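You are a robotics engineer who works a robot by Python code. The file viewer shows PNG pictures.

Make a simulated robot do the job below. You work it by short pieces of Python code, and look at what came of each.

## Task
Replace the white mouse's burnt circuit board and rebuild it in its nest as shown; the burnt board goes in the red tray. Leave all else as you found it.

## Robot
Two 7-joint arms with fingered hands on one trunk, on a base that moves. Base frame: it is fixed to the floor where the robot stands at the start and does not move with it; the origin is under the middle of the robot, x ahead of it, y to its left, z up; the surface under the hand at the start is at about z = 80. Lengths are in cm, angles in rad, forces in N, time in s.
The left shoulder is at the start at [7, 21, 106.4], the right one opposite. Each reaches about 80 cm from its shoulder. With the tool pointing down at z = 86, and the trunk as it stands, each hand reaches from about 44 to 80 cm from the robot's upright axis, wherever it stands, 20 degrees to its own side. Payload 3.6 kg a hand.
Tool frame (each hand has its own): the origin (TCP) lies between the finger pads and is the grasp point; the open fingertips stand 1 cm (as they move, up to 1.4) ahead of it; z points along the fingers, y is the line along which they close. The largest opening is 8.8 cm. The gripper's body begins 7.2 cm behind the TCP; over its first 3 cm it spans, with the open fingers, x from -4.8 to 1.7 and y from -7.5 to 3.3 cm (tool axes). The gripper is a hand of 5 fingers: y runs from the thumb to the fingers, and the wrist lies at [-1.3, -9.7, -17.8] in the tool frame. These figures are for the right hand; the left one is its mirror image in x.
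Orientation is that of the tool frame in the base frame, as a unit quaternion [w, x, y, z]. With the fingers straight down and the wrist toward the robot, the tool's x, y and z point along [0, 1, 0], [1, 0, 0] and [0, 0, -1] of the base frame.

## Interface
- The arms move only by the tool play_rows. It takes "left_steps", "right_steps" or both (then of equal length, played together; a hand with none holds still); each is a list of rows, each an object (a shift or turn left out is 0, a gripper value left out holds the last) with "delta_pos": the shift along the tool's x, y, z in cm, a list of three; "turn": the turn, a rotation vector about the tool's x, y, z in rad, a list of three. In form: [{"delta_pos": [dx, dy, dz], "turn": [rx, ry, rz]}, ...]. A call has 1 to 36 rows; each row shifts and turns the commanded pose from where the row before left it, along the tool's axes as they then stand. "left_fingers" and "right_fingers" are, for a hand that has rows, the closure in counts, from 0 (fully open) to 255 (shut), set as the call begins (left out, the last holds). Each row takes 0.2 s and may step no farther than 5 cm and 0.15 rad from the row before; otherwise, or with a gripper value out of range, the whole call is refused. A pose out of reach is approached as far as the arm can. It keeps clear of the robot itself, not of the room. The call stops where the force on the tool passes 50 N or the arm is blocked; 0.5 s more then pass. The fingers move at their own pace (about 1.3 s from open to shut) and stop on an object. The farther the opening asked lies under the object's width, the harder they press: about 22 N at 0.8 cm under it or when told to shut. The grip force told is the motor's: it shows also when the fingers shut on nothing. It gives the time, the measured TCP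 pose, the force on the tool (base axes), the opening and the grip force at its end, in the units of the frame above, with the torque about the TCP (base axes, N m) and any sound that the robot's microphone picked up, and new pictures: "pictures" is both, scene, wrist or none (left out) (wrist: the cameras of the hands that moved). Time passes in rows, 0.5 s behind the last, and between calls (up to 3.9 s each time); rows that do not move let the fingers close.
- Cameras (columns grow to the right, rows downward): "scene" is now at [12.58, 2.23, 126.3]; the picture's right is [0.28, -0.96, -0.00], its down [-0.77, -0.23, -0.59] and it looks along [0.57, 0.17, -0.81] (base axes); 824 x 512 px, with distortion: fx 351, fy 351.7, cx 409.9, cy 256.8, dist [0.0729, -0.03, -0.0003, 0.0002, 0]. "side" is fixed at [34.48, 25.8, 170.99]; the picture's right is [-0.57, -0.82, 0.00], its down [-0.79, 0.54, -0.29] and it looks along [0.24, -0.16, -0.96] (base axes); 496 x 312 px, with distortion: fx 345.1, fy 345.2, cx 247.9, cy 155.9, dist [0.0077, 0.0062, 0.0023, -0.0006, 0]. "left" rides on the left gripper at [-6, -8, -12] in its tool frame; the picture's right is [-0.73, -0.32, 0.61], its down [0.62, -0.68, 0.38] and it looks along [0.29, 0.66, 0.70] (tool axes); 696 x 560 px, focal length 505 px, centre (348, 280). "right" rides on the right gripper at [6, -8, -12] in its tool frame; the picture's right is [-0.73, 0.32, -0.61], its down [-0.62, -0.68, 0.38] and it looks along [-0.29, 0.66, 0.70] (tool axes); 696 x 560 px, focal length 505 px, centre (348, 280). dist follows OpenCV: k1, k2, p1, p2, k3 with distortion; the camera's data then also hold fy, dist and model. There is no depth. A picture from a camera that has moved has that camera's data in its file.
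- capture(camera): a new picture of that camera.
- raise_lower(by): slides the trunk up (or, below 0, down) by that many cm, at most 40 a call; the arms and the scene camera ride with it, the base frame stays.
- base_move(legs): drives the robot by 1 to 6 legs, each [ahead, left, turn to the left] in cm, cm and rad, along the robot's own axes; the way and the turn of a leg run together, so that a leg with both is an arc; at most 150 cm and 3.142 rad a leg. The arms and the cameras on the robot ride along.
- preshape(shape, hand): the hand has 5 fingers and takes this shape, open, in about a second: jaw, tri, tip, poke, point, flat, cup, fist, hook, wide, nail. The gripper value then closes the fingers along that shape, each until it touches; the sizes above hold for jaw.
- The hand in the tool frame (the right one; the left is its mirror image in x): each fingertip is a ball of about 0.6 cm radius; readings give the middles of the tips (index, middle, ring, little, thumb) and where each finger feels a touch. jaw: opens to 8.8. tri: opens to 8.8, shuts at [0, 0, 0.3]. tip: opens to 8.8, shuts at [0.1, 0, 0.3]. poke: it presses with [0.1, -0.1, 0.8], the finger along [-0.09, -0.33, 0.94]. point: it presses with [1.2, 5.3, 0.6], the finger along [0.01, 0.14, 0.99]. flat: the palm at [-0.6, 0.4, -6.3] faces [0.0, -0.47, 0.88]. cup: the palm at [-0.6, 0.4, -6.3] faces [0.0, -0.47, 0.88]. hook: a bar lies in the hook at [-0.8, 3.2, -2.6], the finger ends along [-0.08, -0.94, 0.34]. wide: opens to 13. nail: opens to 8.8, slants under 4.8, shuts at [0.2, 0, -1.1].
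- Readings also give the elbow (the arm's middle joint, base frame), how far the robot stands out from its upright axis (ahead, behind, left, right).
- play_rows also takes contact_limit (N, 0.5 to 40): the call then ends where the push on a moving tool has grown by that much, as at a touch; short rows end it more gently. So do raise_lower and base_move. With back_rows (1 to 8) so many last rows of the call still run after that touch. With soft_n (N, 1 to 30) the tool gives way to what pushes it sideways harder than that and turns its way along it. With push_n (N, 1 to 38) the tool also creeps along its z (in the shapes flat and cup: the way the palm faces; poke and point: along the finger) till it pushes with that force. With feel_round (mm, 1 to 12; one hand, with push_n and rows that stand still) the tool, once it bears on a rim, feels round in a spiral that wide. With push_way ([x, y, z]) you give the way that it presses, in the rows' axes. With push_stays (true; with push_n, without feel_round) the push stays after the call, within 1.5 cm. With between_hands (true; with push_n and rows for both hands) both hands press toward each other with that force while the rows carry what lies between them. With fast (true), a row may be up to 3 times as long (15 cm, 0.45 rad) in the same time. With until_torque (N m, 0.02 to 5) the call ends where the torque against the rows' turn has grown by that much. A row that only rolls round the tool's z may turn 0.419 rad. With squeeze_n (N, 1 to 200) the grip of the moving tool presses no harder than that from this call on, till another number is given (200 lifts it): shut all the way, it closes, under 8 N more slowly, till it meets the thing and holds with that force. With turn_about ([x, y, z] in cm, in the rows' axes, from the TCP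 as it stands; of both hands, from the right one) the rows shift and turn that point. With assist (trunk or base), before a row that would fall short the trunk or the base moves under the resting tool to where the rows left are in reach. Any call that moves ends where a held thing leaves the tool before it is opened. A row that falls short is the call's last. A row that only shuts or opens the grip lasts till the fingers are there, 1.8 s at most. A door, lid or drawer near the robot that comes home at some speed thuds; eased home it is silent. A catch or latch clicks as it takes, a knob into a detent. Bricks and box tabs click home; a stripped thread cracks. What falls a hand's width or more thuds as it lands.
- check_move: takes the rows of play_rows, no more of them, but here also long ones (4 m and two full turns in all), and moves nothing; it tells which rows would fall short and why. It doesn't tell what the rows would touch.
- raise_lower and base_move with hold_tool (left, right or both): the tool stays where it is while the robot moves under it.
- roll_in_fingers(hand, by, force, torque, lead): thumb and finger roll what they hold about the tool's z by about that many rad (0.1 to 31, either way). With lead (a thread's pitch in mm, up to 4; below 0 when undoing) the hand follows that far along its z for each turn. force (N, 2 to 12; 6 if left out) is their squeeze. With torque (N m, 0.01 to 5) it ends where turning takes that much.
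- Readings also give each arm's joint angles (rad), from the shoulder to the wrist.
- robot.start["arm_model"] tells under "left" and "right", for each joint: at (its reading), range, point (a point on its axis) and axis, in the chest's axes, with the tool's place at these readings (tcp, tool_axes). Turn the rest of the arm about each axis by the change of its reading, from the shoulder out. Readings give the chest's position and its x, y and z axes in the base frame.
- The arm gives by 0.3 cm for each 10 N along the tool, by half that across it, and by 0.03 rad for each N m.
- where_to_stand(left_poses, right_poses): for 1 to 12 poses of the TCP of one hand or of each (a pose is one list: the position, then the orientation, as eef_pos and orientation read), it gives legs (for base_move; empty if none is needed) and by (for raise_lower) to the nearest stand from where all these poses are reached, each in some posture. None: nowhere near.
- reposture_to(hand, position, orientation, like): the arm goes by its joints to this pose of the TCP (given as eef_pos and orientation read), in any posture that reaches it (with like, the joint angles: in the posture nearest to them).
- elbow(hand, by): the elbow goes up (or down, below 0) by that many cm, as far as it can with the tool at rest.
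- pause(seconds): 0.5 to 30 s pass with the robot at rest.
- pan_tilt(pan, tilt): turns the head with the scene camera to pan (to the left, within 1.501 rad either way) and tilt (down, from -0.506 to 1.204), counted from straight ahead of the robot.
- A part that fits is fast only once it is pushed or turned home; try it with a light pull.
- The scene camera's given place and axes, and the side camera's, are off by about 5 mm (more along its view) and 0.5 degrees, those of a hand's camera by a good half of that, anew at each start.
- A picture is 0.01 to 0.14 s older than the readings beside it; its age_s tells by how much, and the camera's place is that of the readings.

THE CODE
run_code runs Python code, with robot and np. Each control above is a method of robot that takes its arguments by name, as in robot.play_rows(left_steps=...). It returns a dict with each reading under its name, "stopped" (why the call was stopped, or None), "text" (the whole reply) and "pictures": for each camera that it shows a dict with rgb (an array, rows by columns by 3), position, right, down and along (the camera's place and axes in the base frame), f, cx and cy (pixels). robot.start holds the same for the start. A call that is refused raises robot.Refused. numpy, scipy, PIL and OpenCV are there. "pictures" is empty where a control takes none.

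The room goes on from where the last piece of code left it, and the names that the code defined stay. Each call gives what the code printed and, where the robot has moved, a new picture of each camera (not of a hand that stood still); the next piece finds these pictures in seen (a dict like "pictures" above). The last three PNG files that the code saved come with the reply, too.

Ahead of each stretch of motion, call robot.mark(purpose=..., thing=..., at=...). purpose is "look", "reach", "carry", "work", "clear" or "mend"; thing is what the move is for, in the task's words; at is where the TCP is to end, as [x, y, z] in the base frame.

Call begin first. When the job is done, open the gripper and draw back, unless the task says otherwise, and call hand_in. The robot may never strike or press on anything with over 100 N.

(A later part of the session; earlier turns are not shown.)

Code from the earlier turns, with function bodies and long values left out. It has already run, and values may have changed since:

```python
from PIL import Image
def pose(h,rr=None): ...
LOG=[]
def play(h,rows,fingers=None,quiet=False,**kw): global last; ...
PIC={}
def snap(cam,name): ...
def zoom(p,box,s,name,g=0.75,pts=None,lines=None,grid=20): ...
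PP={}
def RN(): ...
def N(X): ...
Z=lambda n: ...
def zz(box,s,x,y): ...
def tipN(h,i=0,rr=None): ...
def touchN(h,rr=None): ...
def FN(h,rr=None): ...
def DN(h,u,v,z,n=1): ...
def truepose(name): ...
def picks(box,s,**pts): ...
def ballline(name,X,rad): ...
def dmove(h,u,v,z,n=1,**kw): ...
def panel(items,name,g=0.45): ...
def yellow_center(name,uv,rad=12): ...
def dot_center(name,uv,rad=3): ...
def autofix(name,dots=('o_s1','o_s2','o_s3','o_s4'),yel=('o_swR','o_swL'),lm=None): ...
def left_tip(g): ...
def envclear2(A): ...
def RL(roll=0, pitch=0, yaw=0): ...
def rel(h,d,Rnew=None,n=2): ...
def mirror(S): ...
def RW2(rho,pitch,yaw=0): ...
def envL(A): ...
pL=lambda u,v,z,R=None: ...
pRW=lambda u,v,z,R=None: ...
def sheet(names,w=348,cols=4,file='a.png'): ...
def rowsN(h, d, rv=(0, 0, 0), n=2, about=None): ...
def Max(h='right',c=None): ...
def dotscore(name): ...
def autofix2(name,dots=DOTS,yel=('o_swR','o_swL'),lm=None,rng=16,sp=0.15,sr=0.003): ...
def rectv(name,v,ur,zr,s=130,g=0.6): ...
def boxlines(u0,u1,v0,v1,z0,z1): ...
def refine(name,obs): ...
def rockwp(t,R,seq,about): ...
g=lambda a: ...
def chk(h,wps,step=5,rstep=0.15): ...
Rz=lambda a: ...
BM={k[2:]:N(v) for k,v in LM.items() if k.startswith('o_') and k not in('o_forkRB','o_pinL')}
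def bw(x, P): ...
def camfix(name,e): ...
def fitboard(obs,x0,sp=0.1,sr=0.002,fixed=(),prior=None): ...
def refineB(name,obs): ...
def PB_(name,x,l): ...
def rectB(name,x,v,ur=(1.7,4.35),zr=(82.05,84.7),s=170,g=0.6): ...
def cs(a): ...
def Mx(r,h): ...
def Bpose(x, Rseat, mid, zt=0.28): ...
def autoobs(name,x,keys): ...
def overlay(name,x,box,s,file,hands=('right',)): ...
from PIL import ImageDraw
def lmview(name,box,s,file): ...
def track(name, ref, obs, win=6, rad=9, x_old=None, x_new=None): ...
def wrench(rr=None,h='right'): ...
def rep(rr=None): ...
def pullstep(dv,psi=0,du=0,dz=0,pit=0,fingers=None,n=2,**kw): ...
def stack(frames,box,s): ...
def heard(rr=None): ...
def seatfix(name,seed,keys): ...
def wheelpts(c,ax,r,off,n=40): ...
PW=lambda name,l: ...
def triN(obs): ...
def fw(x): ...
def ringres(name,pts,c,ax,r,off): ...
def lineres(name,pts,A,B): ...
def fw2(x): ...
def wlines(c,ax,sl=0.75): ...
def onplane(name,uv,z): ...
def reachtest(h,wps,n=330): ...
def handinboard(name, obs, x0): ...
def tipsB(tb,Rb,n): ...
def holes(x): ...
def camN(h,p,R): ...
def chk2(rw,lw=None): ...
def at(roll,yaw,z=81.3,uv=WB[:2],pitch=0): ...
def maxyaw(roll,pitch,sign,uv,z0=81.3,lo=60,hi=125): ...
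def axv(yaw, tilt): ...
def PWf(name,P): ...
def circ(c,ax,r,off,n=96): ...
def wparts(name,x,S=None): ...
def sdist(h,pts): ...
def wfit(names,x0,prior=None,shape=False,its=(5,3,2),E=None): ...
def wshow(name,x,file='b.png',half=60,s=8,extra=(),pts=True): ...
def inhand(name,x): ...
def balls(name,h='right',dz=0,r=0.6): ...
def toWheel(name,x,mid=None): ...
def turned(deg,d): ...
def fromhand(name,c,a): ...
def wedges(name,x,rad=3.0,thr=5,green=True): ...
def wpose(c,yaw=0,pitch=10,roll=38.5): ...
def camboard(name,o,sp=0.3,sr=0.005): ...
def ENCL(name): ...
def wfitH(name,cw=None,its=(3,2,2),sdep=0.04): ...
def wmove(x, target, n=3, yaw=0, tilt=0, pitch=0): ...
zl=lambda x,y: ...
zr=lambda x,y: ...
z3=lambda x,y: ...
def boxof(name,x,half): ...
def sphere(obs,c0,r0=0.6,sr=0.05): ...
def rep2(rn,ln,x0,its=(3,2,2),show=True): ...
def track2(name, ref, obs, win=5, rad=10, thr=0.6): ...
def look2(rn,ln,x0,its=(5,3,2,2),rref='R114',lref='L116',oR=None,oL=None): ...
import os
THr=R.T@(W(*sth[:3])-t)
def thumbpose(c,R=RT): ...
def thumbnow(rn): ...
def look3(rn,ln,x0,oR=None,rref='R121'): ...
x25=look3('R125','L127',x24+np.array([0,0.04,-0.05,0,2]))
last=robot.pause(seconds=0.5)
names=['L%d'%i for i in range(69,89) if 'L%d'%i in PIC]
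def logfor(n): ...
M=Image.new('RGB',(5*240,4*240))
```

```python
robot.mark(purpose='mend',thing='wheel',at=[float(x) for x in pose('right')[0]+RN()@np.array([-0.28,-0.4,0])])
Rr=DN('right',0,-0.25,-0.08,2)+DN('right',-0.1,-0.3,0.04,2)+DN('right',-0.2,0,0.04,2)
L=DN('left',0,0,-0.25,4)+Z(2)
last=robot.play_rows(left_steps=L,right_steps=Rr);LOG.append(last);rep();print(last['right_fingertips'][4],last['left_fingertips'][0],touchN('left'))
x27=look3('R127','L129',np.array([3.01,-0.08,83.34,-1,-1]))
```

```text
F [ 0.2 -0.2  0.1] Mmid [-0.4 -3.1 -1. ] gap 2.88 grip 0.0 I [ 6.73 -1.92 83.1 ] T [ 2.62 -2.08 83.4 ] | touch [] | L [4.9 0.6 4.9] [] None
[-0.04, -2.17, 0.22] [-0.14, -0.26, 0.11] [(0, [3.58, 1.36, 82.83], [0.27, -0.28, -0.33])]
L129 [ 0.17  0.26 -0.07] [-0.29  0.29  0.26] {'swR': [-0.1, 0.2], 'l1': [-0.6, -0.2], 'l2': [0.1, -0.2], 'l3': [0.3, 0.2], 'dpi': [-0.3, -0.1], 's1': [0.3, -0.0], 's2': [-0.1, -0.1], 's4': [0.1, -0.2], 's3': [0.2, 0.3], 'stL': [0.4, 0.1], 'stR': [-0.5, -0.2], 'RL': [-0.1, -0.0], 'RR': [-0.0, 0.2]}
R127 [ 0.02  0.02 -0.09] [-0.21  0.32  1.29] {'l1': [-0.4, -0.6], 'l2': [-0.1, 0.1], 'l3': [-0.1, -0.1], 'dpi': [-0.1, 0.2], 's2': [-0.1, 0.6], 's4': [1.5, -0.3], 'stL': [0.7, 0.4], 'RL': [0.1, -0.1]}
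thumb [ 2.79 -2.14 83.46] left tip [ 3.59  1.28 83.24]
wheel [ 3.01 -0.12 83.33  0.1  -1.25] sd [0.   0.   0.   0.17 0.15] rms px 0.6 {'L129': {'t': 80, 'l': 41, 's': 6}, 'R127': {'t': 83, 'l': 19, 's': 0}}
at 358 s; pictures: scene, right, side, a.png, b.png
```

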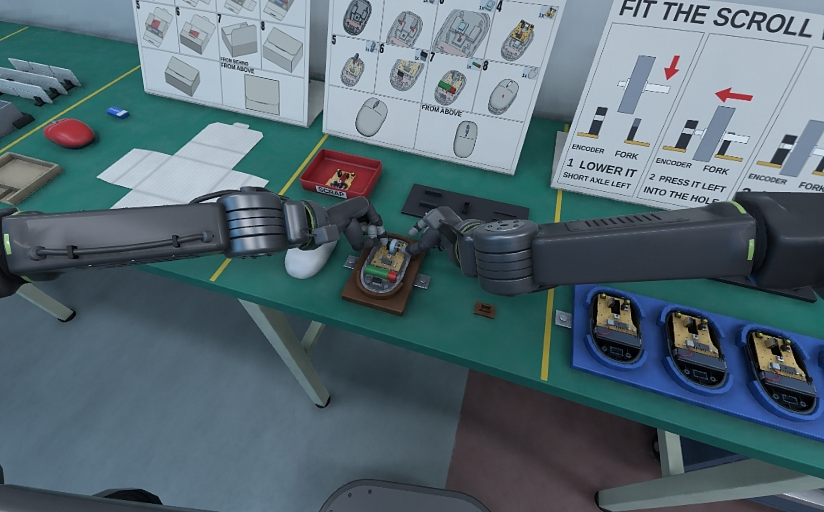

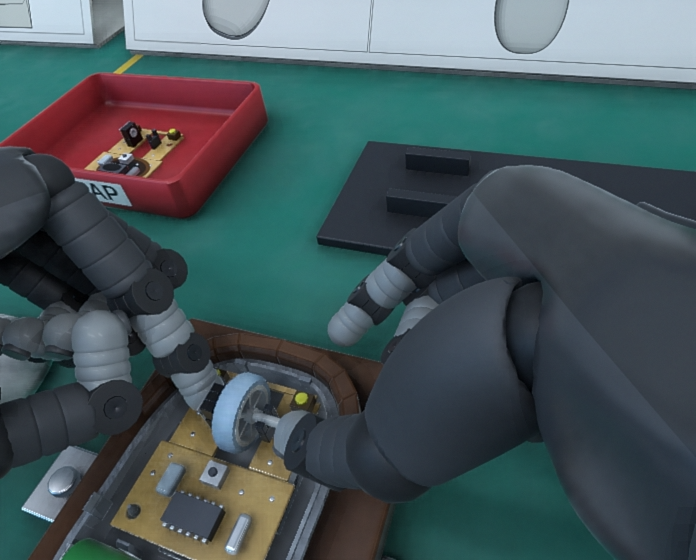

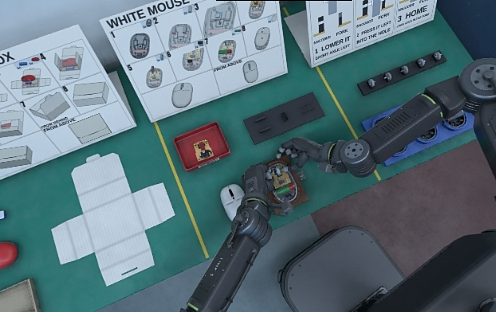

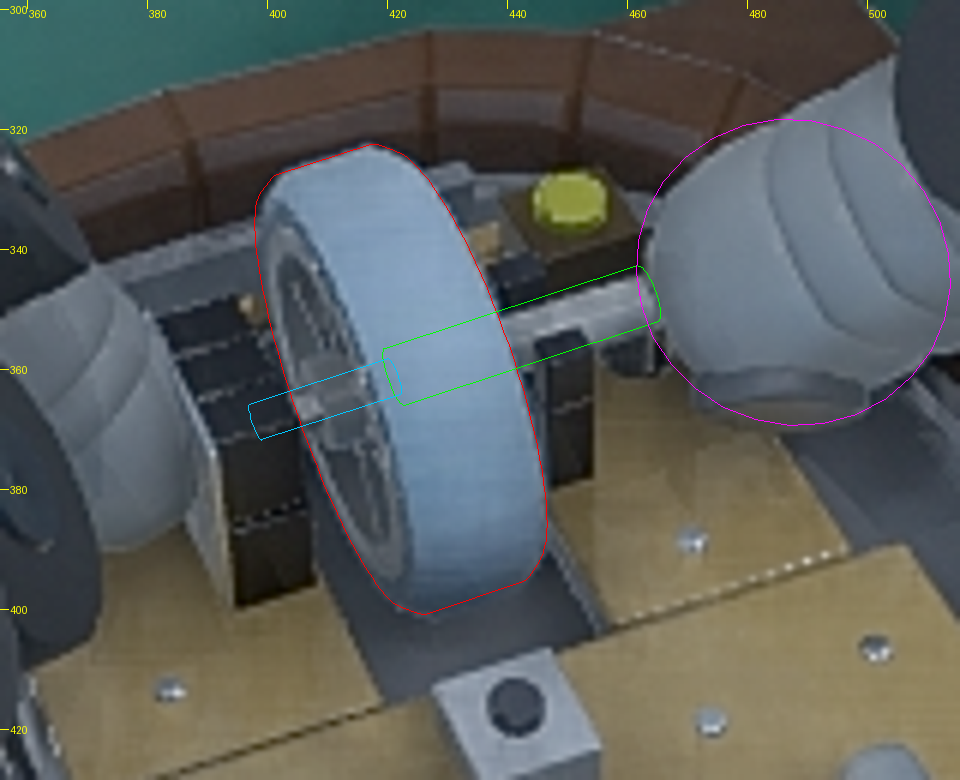

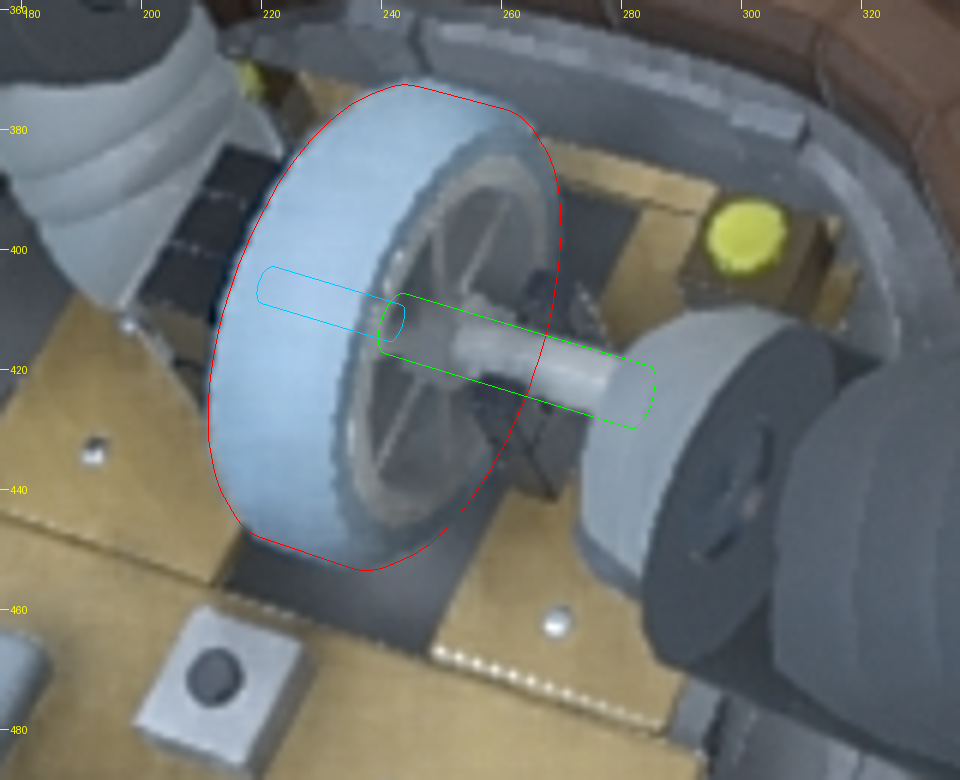

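```python
robot.mark(purpose='work',thing='wheel',at=[float(x) for x in pose('right')[0]+RN()@np.array([0,0.6,0])])
Rr=DN('right',0.04,0.2,-0.05,2)+DN('right',0,1.1,-0.25,8)+Z(2)
L=DN('left',0,-0.1,0,2)+DN('left',-0.05,-0.7,-0.08,8)+Z(2)
last=robot.play_rows(left_steps=L,right_steps=Rr,contact_limit=29);LOG.append(last);rep();print(last['right_fingertips'][4],last['left_fingertips'][0],touchN('left'))
x28=look3('R128','L130',np.array([3.01,0.02,83.34,0,-1]))
```

```text
F [-5.3 -5.   2.8] Mmid [6.  6.4 9.4] gap 2.91 grip 0.1 I [ 6.53 -0.63 82.82] T [ 2.27 -0.75 83.14] | touch [(0, [-0.47, 0.07, -0.12]), (4, [0.1, 0.26, -0.02])] | L [ 6.2 18.2  7.1] [] None
[0.01, -2.29, 0.32] [-0.14, -0.26, 0.11] [(0, [3.55, 1.19, 82.92], [0.2, -0.27, -0.26])]
L130 [0.32 0.36 0.06] [-0.84  0.76  0.48] {'swR': [-0.1, 0.1], 'l1': [-0.2, -0.1], 'l2': [0.2, -0.1], 'l3': [0.4, 0.5], 'dpi': [-0.2, -0.1], 's2': [-0.2, -0.3], 's4': [0.0, -0.4], 's3': [0.1, 0.3], 'stL': [0.8, -0.0], 'stR': [-0.4, -0.0], 'RL': [-0.1, -0.0], 'RR': [0.2, 0.4]}
R128 [-0.03  0.11  0.04] [-0.19  0.08  1.6 ] {'l1': [-0.7, -0.8], 'l2': [0.1, 0.3], 'l3': [-0.5, 0.4], 'dpi': [0.2, -0.9], 's2': [-0.1, 0.4], 'stL': [0.6, -0.1], 'RL': [0.2, -0.0]}
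thumb [ 2.49 -0.87 83.22] left tip [ 3.57  1.21 83.22]
wheel [ 3.   -0.03 83.35 -1.82  0.43] sd [0.   0.   0.   0.17 0.15] rms px 0.46 {'L130': {'t': 82, 'l': 18, 's': 4}, 'R128': {'t': 75, 'l': 18, 's': 0}}
at 361 s; pictures: scene, right, side, a.png, b.png
```

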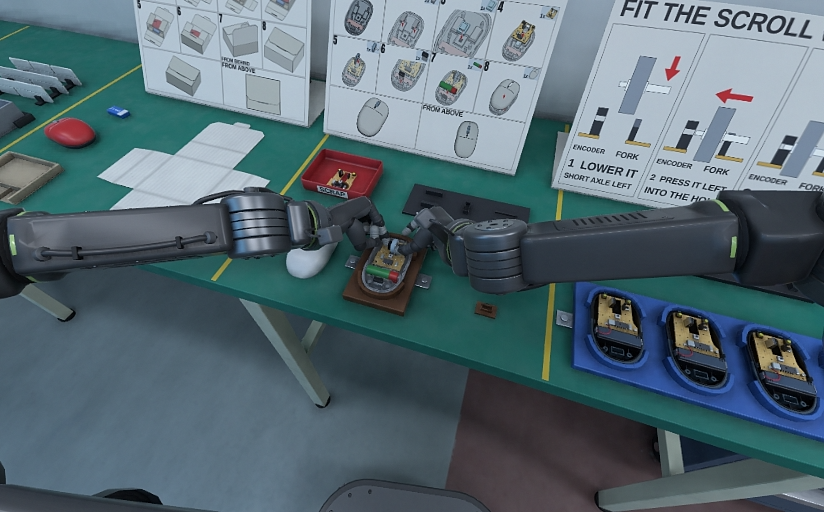

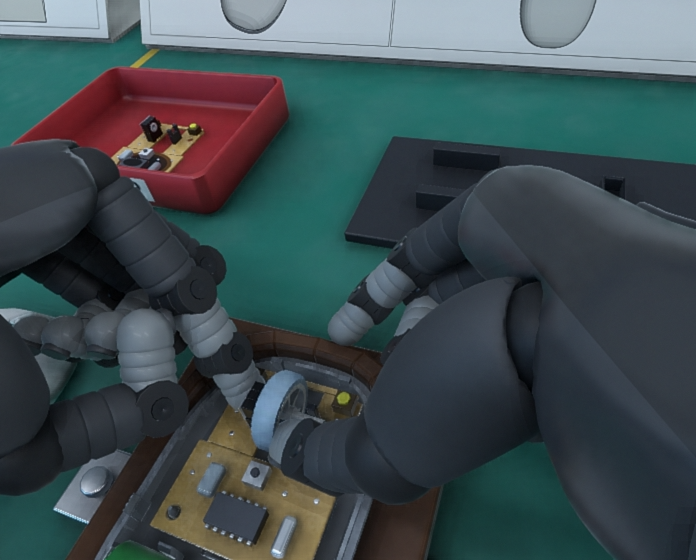

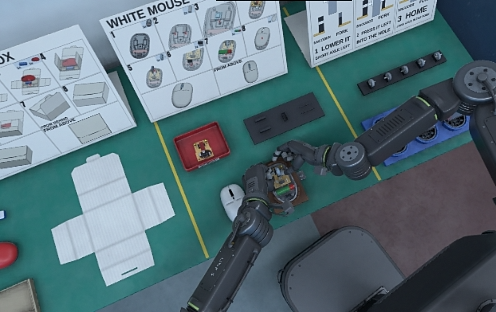

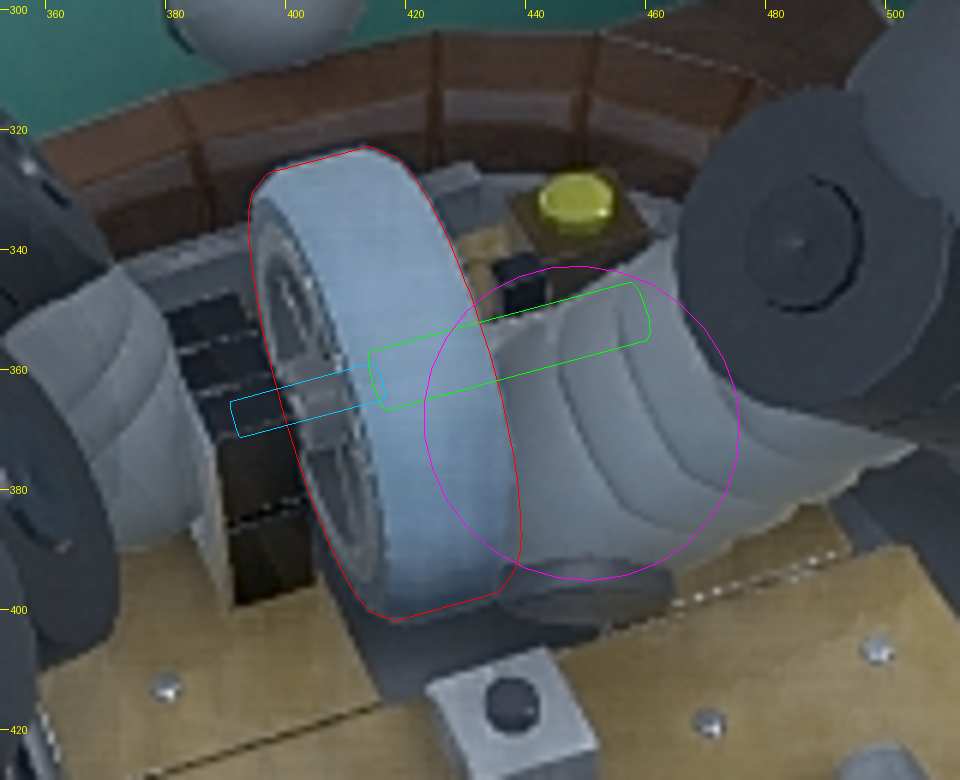

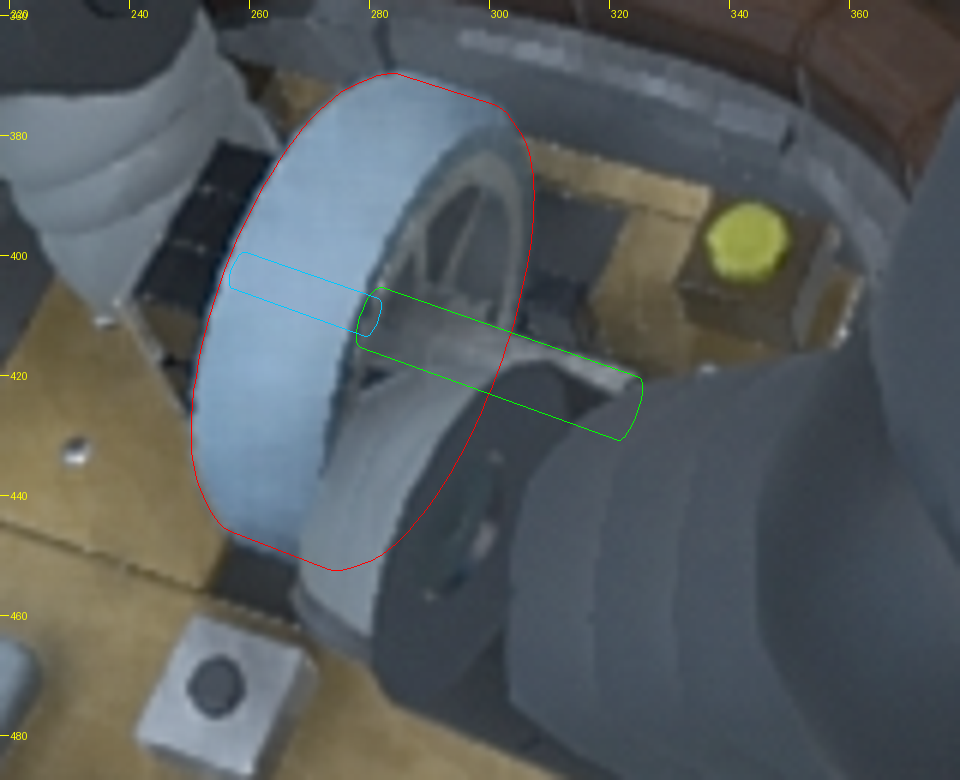

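```python
robot.mark(purpose='mend',thing='wheel',at=[float(x) for x in pose('right')[0]+RN()@np.array([0.5,-1.7,0.3])])
Rr=Z(2)+DN('right',-0.05,-0.5,0.12,2)+DN('right',0,-1.05,0.15,3)+DN('right',0.55,-0.1,0.05,2)
L=Z(1)+DN('left',0,0.55,0,3)+Z(5)
last=robot.play_rows(left_steps=L,right_steps=Rr,right_fingers=143);LOG.append(last);rep();print(last['right_fingertips'][4],last['left_fingertips'][0],touchN('left'))
THr0=THr.copy();THr=THr0+np.array(last['right_fingertips'][4])-np.array([0.03,-1.96,0.23])
x29=look3('R129','L131',np.array([3.01,-0.12,83.33,0,-1]))
```

```text
F [-1.1 -0.3 -0.1] Mmid [ 0.1 -0.3 -2.2] gap 3.83 grip 0.0 I [ 7.82 -2.31 83.  ] T [ 2.68 -2.4  83.51] | touch [] | L [7.6 5.5 6.7] [] None
[0.01, -2.56, 0.28] [-0.14, -0.26, 0.11] [(0, [3.6, 1.25, 82.9], [0.23, -0.23, -0.28])]
L131 [ 0.17  1.02 -0.05] [-2.85  0.5   0.16] {'l1': [-0.3, -0.5], 'l2': [0.0, -0.4], 'l3': [0.3, 0.3], 'dpi': [-0.1, -0.1], 's1': [0.4, 0.1], 's2': [-0.2, 0.1], 's4': [0.1, -0.2], 'stL': [0.5, 0.0], 'stR': [-0.6, 0.2], 'RL': [-0.1, 0.3]}
R129 [-0.16  0.13 -0.15] [-0.53 -0.35  1.44] {'l1': [-1.2, -1.0], 'l2': [0.0, -0.0], 'l3': [0.2, 0.0], 'dpi': [-0.4, 0.3], 's2': [-0.3, 0.2], 's4': [0.7, -0.2], 'stL': [0.6, 0.1]}
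thumb [ 2.61 -2.58 83.52] left tip [ 3.6   1.21 83.18]
wheel [ 3.09 -0.17 83.28  0.1  -2.09] sd [0.   0.   0.   0.15 0.14] rms px 0.48 {'L131': {'t': 82, 'l': 37, 's': 6}, 'R129': {'t': 85, 'l': 28, 's': 0}}
at 364 s; pictures: scene, right, side, a.png, b.png
```

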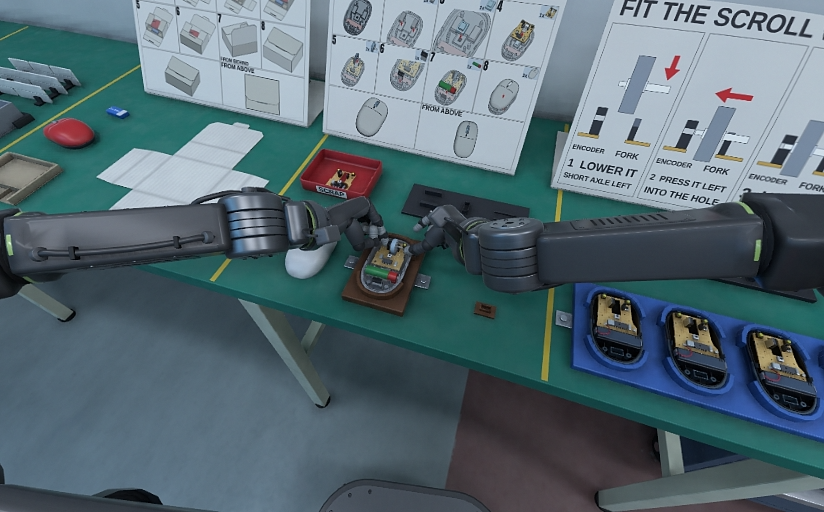

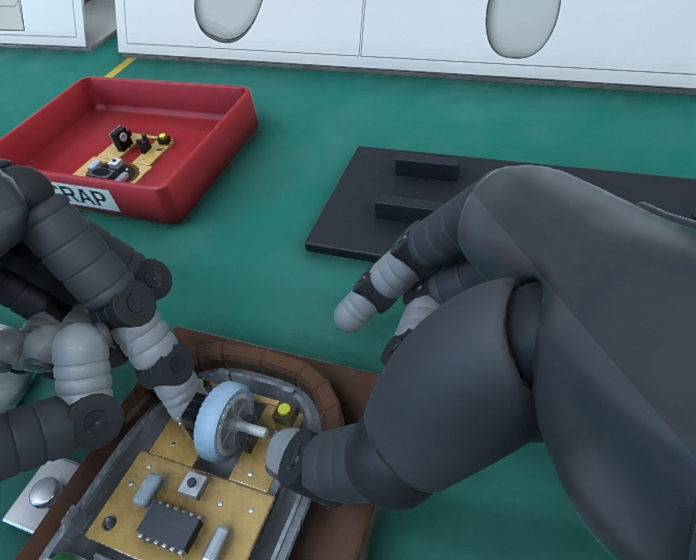

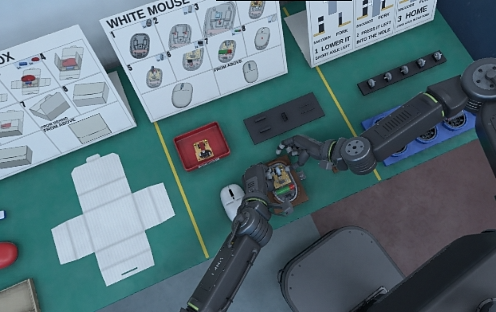

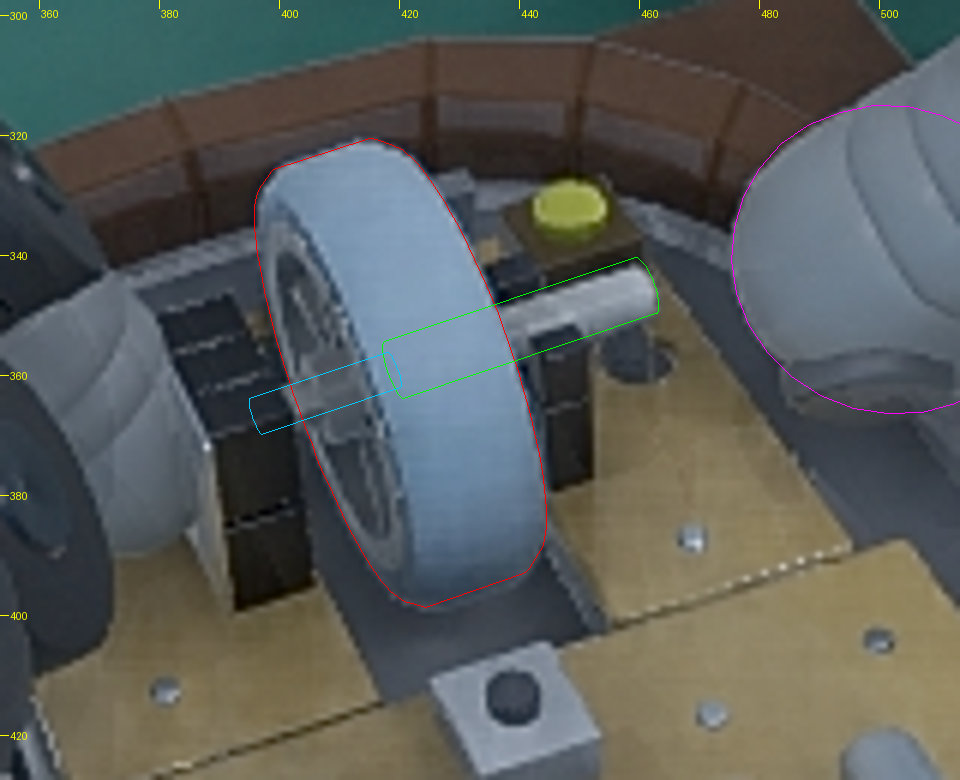

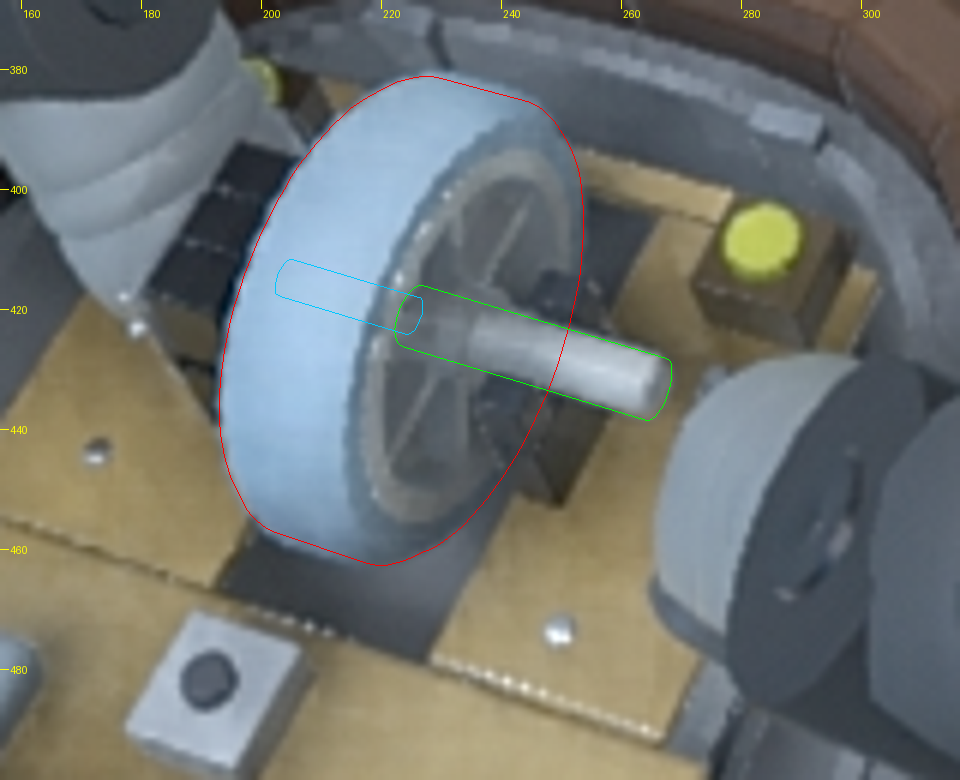

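```python
zoom(PIC['L131'],(345,300,565,545),4.0,'a.png')
zoom(PIC['R129'],(70,340,340,560),3.7,'b.png')
```

```text
at 364 s; pictures: a.png, b.png
```

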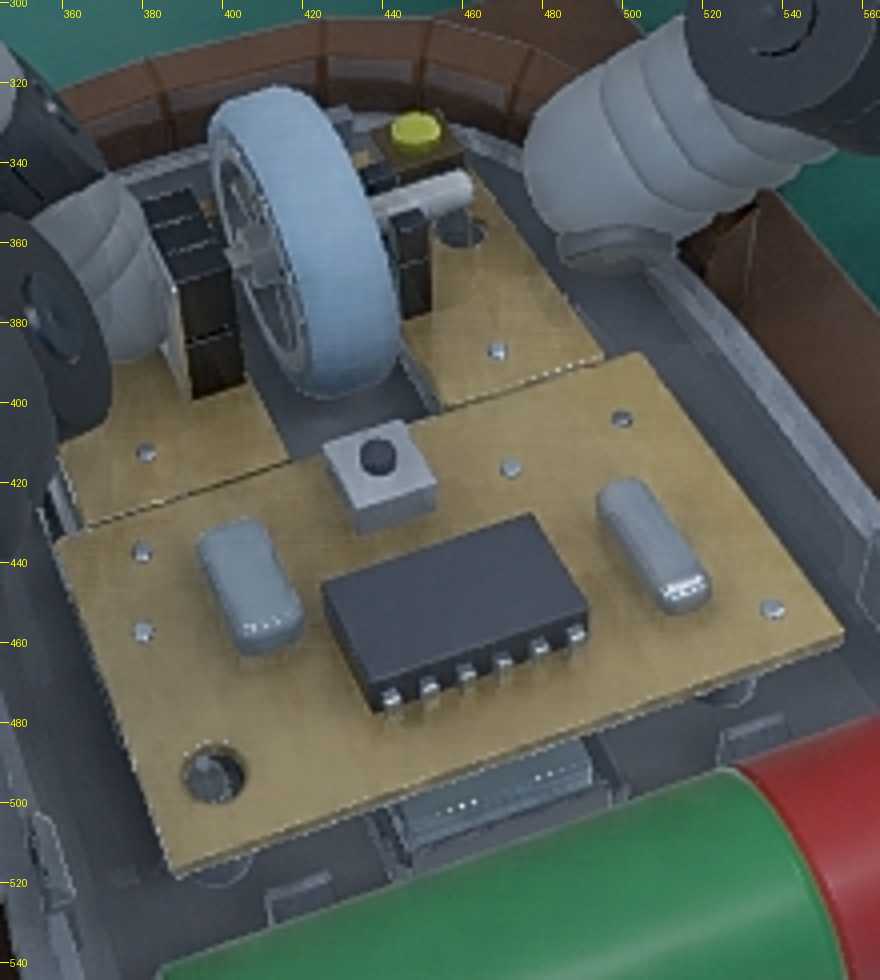

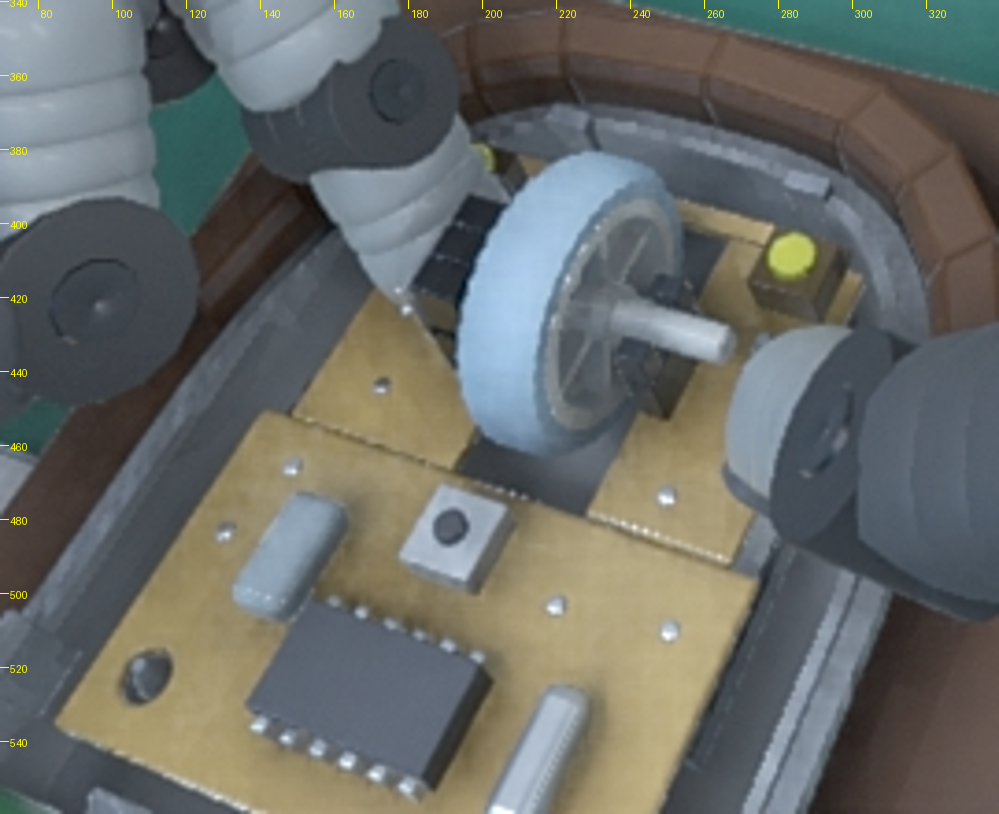

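```python
robot.mark(purpose='mend',thing='new circuit board',at=[float(x) for x in pose('left')[0]+RN()@np.array([-0.15,0.9,0.55])])
r=play('left',DN('left',0.3,0.25,0.4,3)+DN('left',0,0.55,0.25,3)+DN('left',-0.45,0.1,-0.1,2),quiet=True);rep();print(tipN('left'),touchN('left'),r['left_fingertips'][0])
snap('left','L132');snap('right','R130');PP['L132']=PP['L123'].copy();PP['R130']=PP['R127'].copy()
zoom(PIC['L132'],(345,300,565,545),4.0,'a.png')
zoom(PIC['R130'],(70,340,340,560),3.7,'b.png')
```

```text
F [0.9 0.6 0.7] Mmid [-1.9  3.   4.2] gap 3.83 grip 0.0 I [ 7.83 -2.56 82.88] T [ 2.69 -2.64 83.37] | touch [] | L [-0.3  0.5  0.5] [] None
[ 3.11  1.89 83.4 ] [] [-0.19, -0.02, 0.27]
at 367 s; pictures: scene, left, side, a.png, b.png
```

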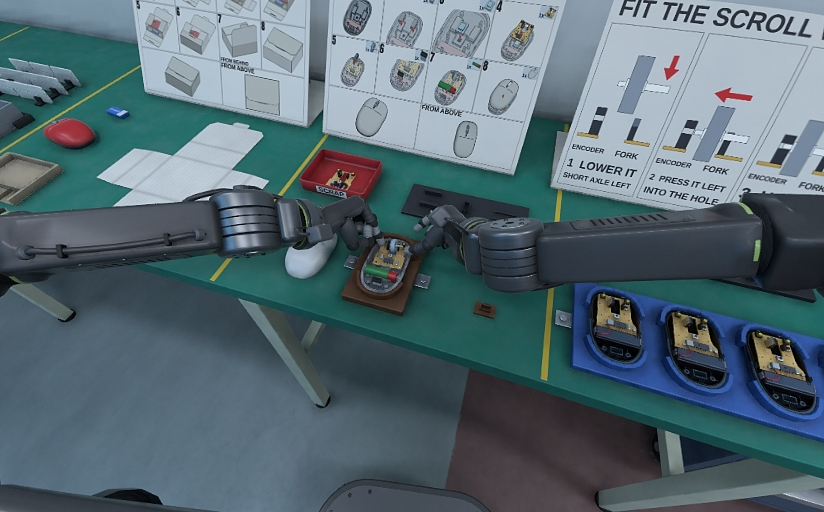

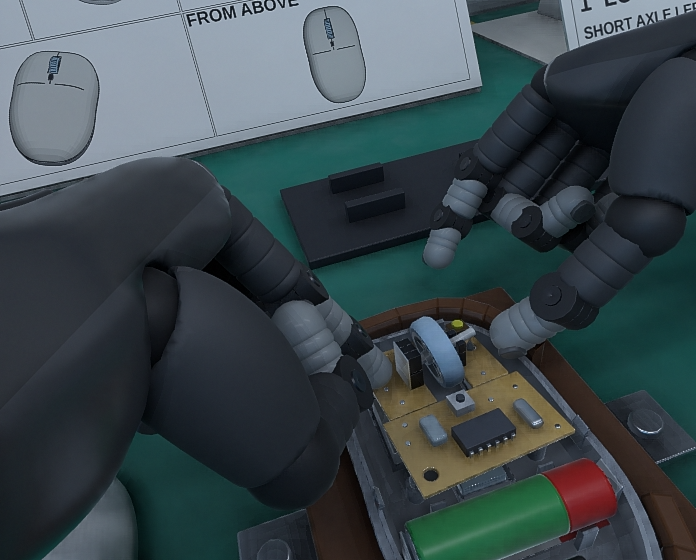

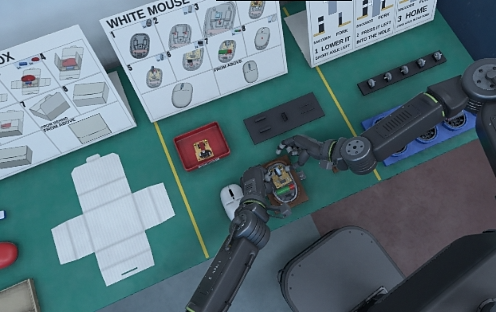

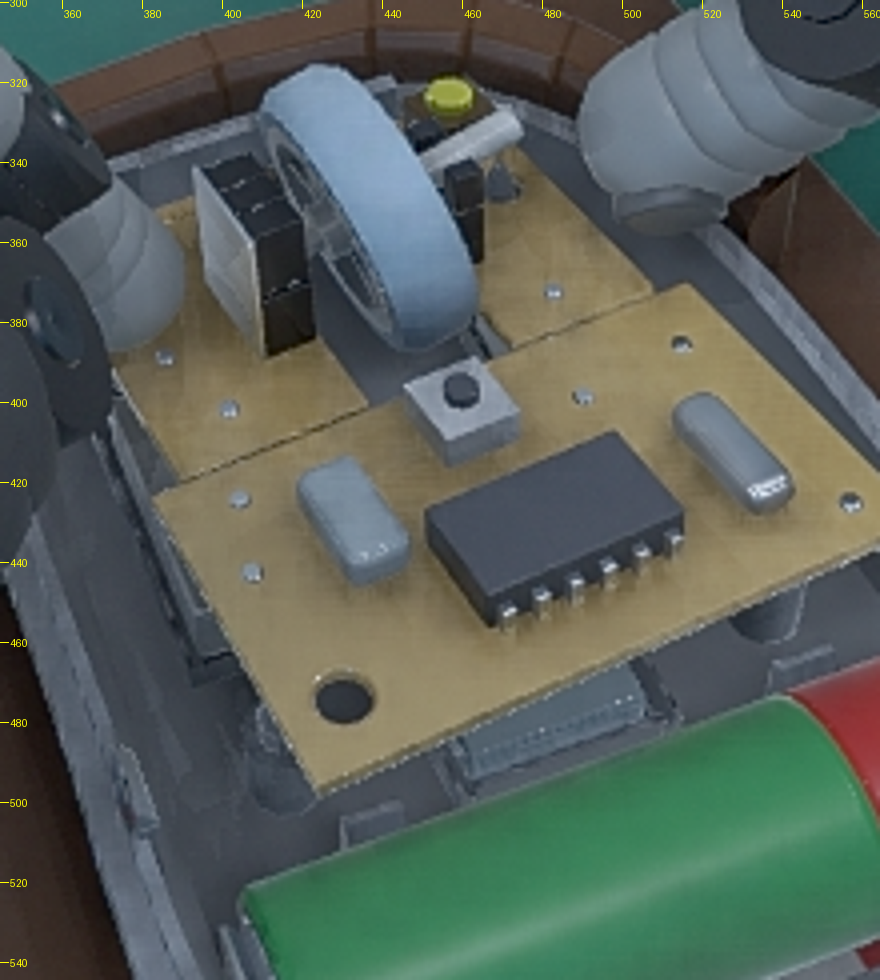

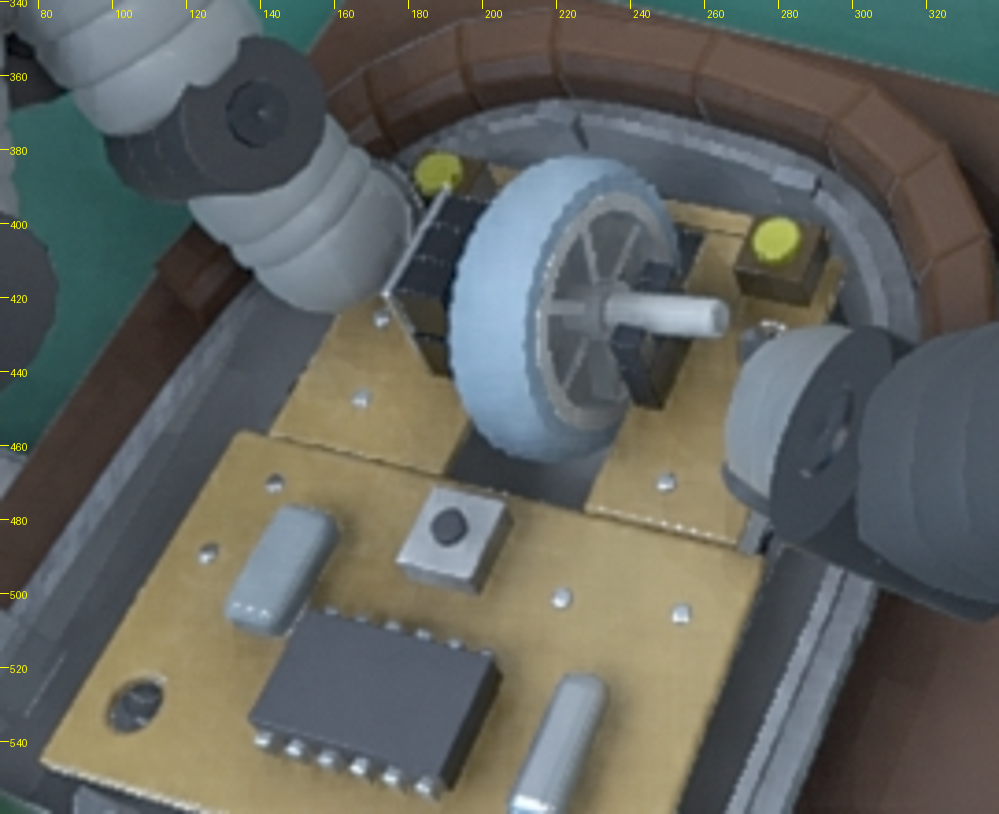

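```python
print(lmview('L132',(280,240,696,560),2.4,'a.png'))
print(lmview('R130',(0,280,416,560),2.4,'b.png'))
```

```text
{'nFR': [506.3, 285.3], 'tRf': [651.1, 389.0], 'bR': [654.0, 419.4], 'dpi': [459.7, 355.3], 'mNL': [317.0, 259.9], 'wRRo': [680.8, 495.7], 'o_pinL': [423.1, 479.1], 'x_a': [506.2, 284.6], 'x_b': [652.0, 387.0], 'x_c': [655.1, 418.2], 'x_e': [662.1, 487.7], 'x_f': [683.6, 491.3], 'x_g': [553.3, 339.4], 'x_h': [553.3, 468.7], 'x_i': [590.9, 521.6], 'x_j': [616.9, 450.6], 'x_k': [561.0, 460.8], 'x_l': [437.7, 504.7], 'x_m': [596.7, 527.4]}
{'nFR': [414.6, 388.1], 'nFL': [180.8, 326.2], 'tLn': [1.9, 517.2], 'tLf': [51.5, 451.7], 'bL': [43.9, 488.6], 'dpi': [170.3, 452.9], 'o_pinL': [113.8, 524.0], 'x_a': [415.6, 387.2], 'x_d': [54.7, 451.6], 'x_g': [339.1, 487.3], 'x_l': [100.7, 553.2]}
at 367 s; pictures: a.png, b.png
```

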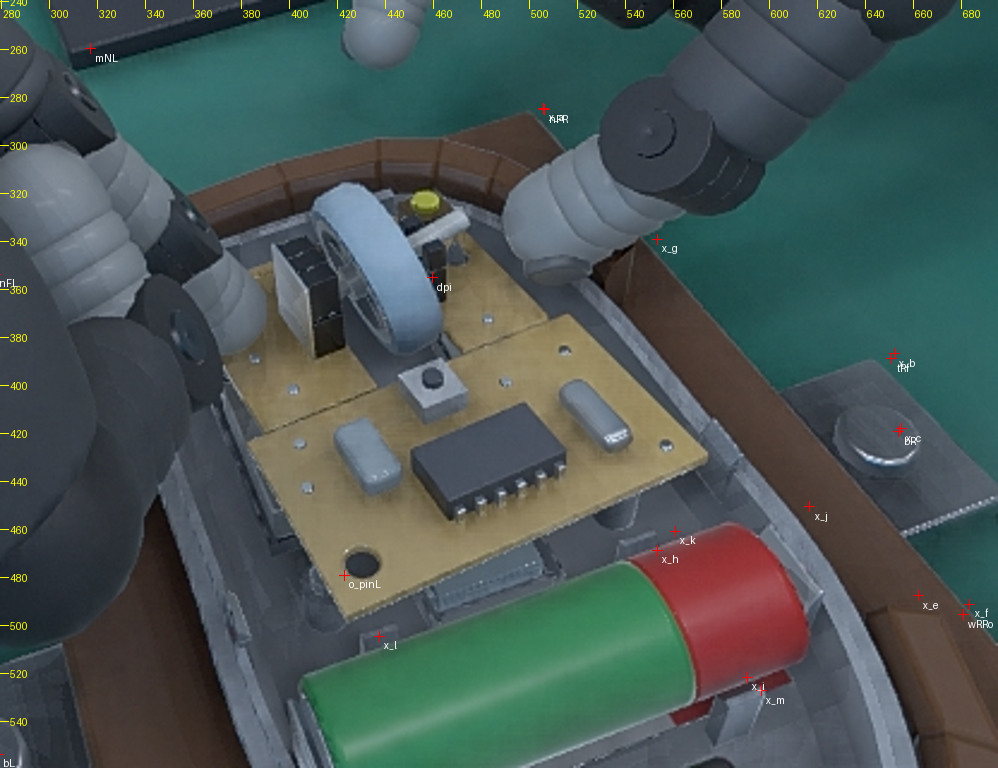

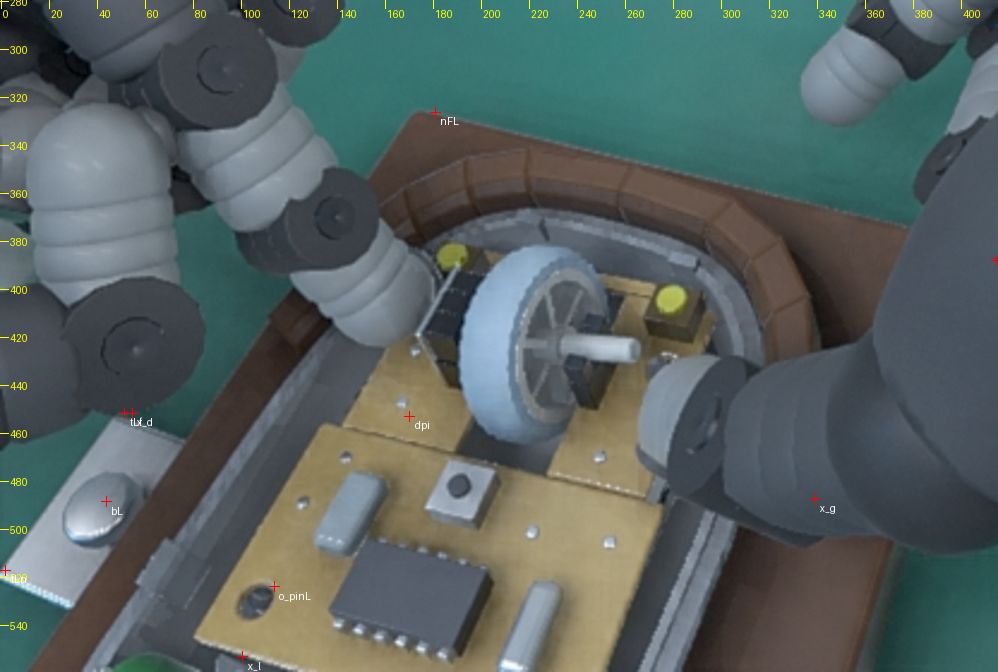

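```python
oL=picks((345,300),4.0,swR=(450,94),l0=(165,358),l1=(229,409),l2=(239,499),l3=(252,572),dpi=(461,388),s1=(553,292),s2=(583,396),s4=(681,344),s3=(850,502),stL=(153,495),stR=(688,283),RL=(320,790),hL=(344,696))
oL['RR']=zz((280,240),2.4,708,455)
oL.update({'@'+k:v for k,v in picks((280,240),2.4,nFR=(530,112),tRf=(872,360),bR=(878,433),mNL=(75,64)).items()})
oR=picks((70,340),3.7,swL=(438,172),swR=(775,239),l0=(381,319),l1=(361,399),l2=(275,483),l3=(208,553),dpi=(450,524),s1=(666,482),s2=(561,598),s4=(681,614),stL=(240,430),RL=(38,762),hL=(136,705))
oR.update({'@'+k:v for k,v in picks((0,280),2.4,nFL=(417,111),tLf=(113,418),bL=(98,508)).items()})
XB=fitboard({'L132':oL,'R130':oR},np.array([0,-0.2,0.3,0,0.08,0.1]),sp=0.2,sr=0.004);holes(XB)
for k in('RL','RR','swL','swR','stL','stR'): print(k,(N(bw(XB,BM[k]))-np.array(BM[k])).round(2))
print('pin tip',onplane('L132',zz((345,300),4,262,708),82.93))
zoom(PIC['L132'],(390,450,460,520),12,'a.png',g=0.5,pts=PWf('L132',[(-0.28,1.81,82.93),(-0.28,1.81,82.56),(-0.28,1.81,82.4)]))
zoom(PIC['R130'],(80,500,140,560),12,'b.png',g=0.5,pts=PWf('R130',[(-0.28,1.81,82.93),(-0.28,1.81,82.56),(-0.28,1.81,82.4)]))
```

```text
L132 [ 0.26  0.14 -0.08] {'swR': [-0.6, 0.3], 'l0': [0.8, -0.2], 'l1': [-0.1, -0.1], 'l2': [0.4, -0.2], 'l3': [0.5, 0.1], 'dpi': [-0.5, 0.4], 's1': [0.1, -0.1], 's2': [-0.1, 0.0], 's4': [0.3, -0.2], 's3': [0.3, -0.2], 'stL': [-0.6, 0.8], 'stR': [-0.8, -0.1], 'RL': [-0.4, -0.4], 'hL': [-0.1, 0.3], 'RR': [0.5, 0.2], '@nFR': [-1.0, 0.8], '@tRf': [-0.0, -0.0], '@bR': [0.1, -0.1], '@mNL': [0.8, -3.6]}
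R130 [ 0.24  0.05 -0.14] {'swL': [-0.6, -0.1], 'swR': [0.6, -0.0], 'l0': [0.2, -0.1], 'l1': [-0.5, -0.3], 'l2': [-0.2, -0.1], 'l3': [-0.2, -0.0], 'dpi': [-0.3, 0.4], 's1': [-0.1, 0.3], 's2': [0.2, -0.1], 's4': [0.1, -0.0], 'stL': [0.4, 0.2], 'RL': [0.8, -0.2], 'hL': [-0.1, -0.0], '@nFL': [0.1, 0.1], '@tLf': [0.2, 0.5], '@bL': [-0.5, -0.3]}
shift [-0.07 -0.15  0.25] rot deg [1.3 5.9 4.8] sd [0.01 0.02 0.02] [0.3 0.3 0.1]
hL [-0.2  -0.34  0.51]
hR [ 0.05 -0.01  0.04]
RL [-0.23 -0.38  0.57]
RR [ 0.14 -0.36  0.45]
swL [-0.16  0.02  0.06]
swR [ 0.09  0.04 -0.03]
stL [-0.26 -0.16  0.31]
stR [ 0.12 -0.15  0.19]
pin tip [-0.29  1.96 82.93]
at 367 s; pictures: a.png, b.png
```

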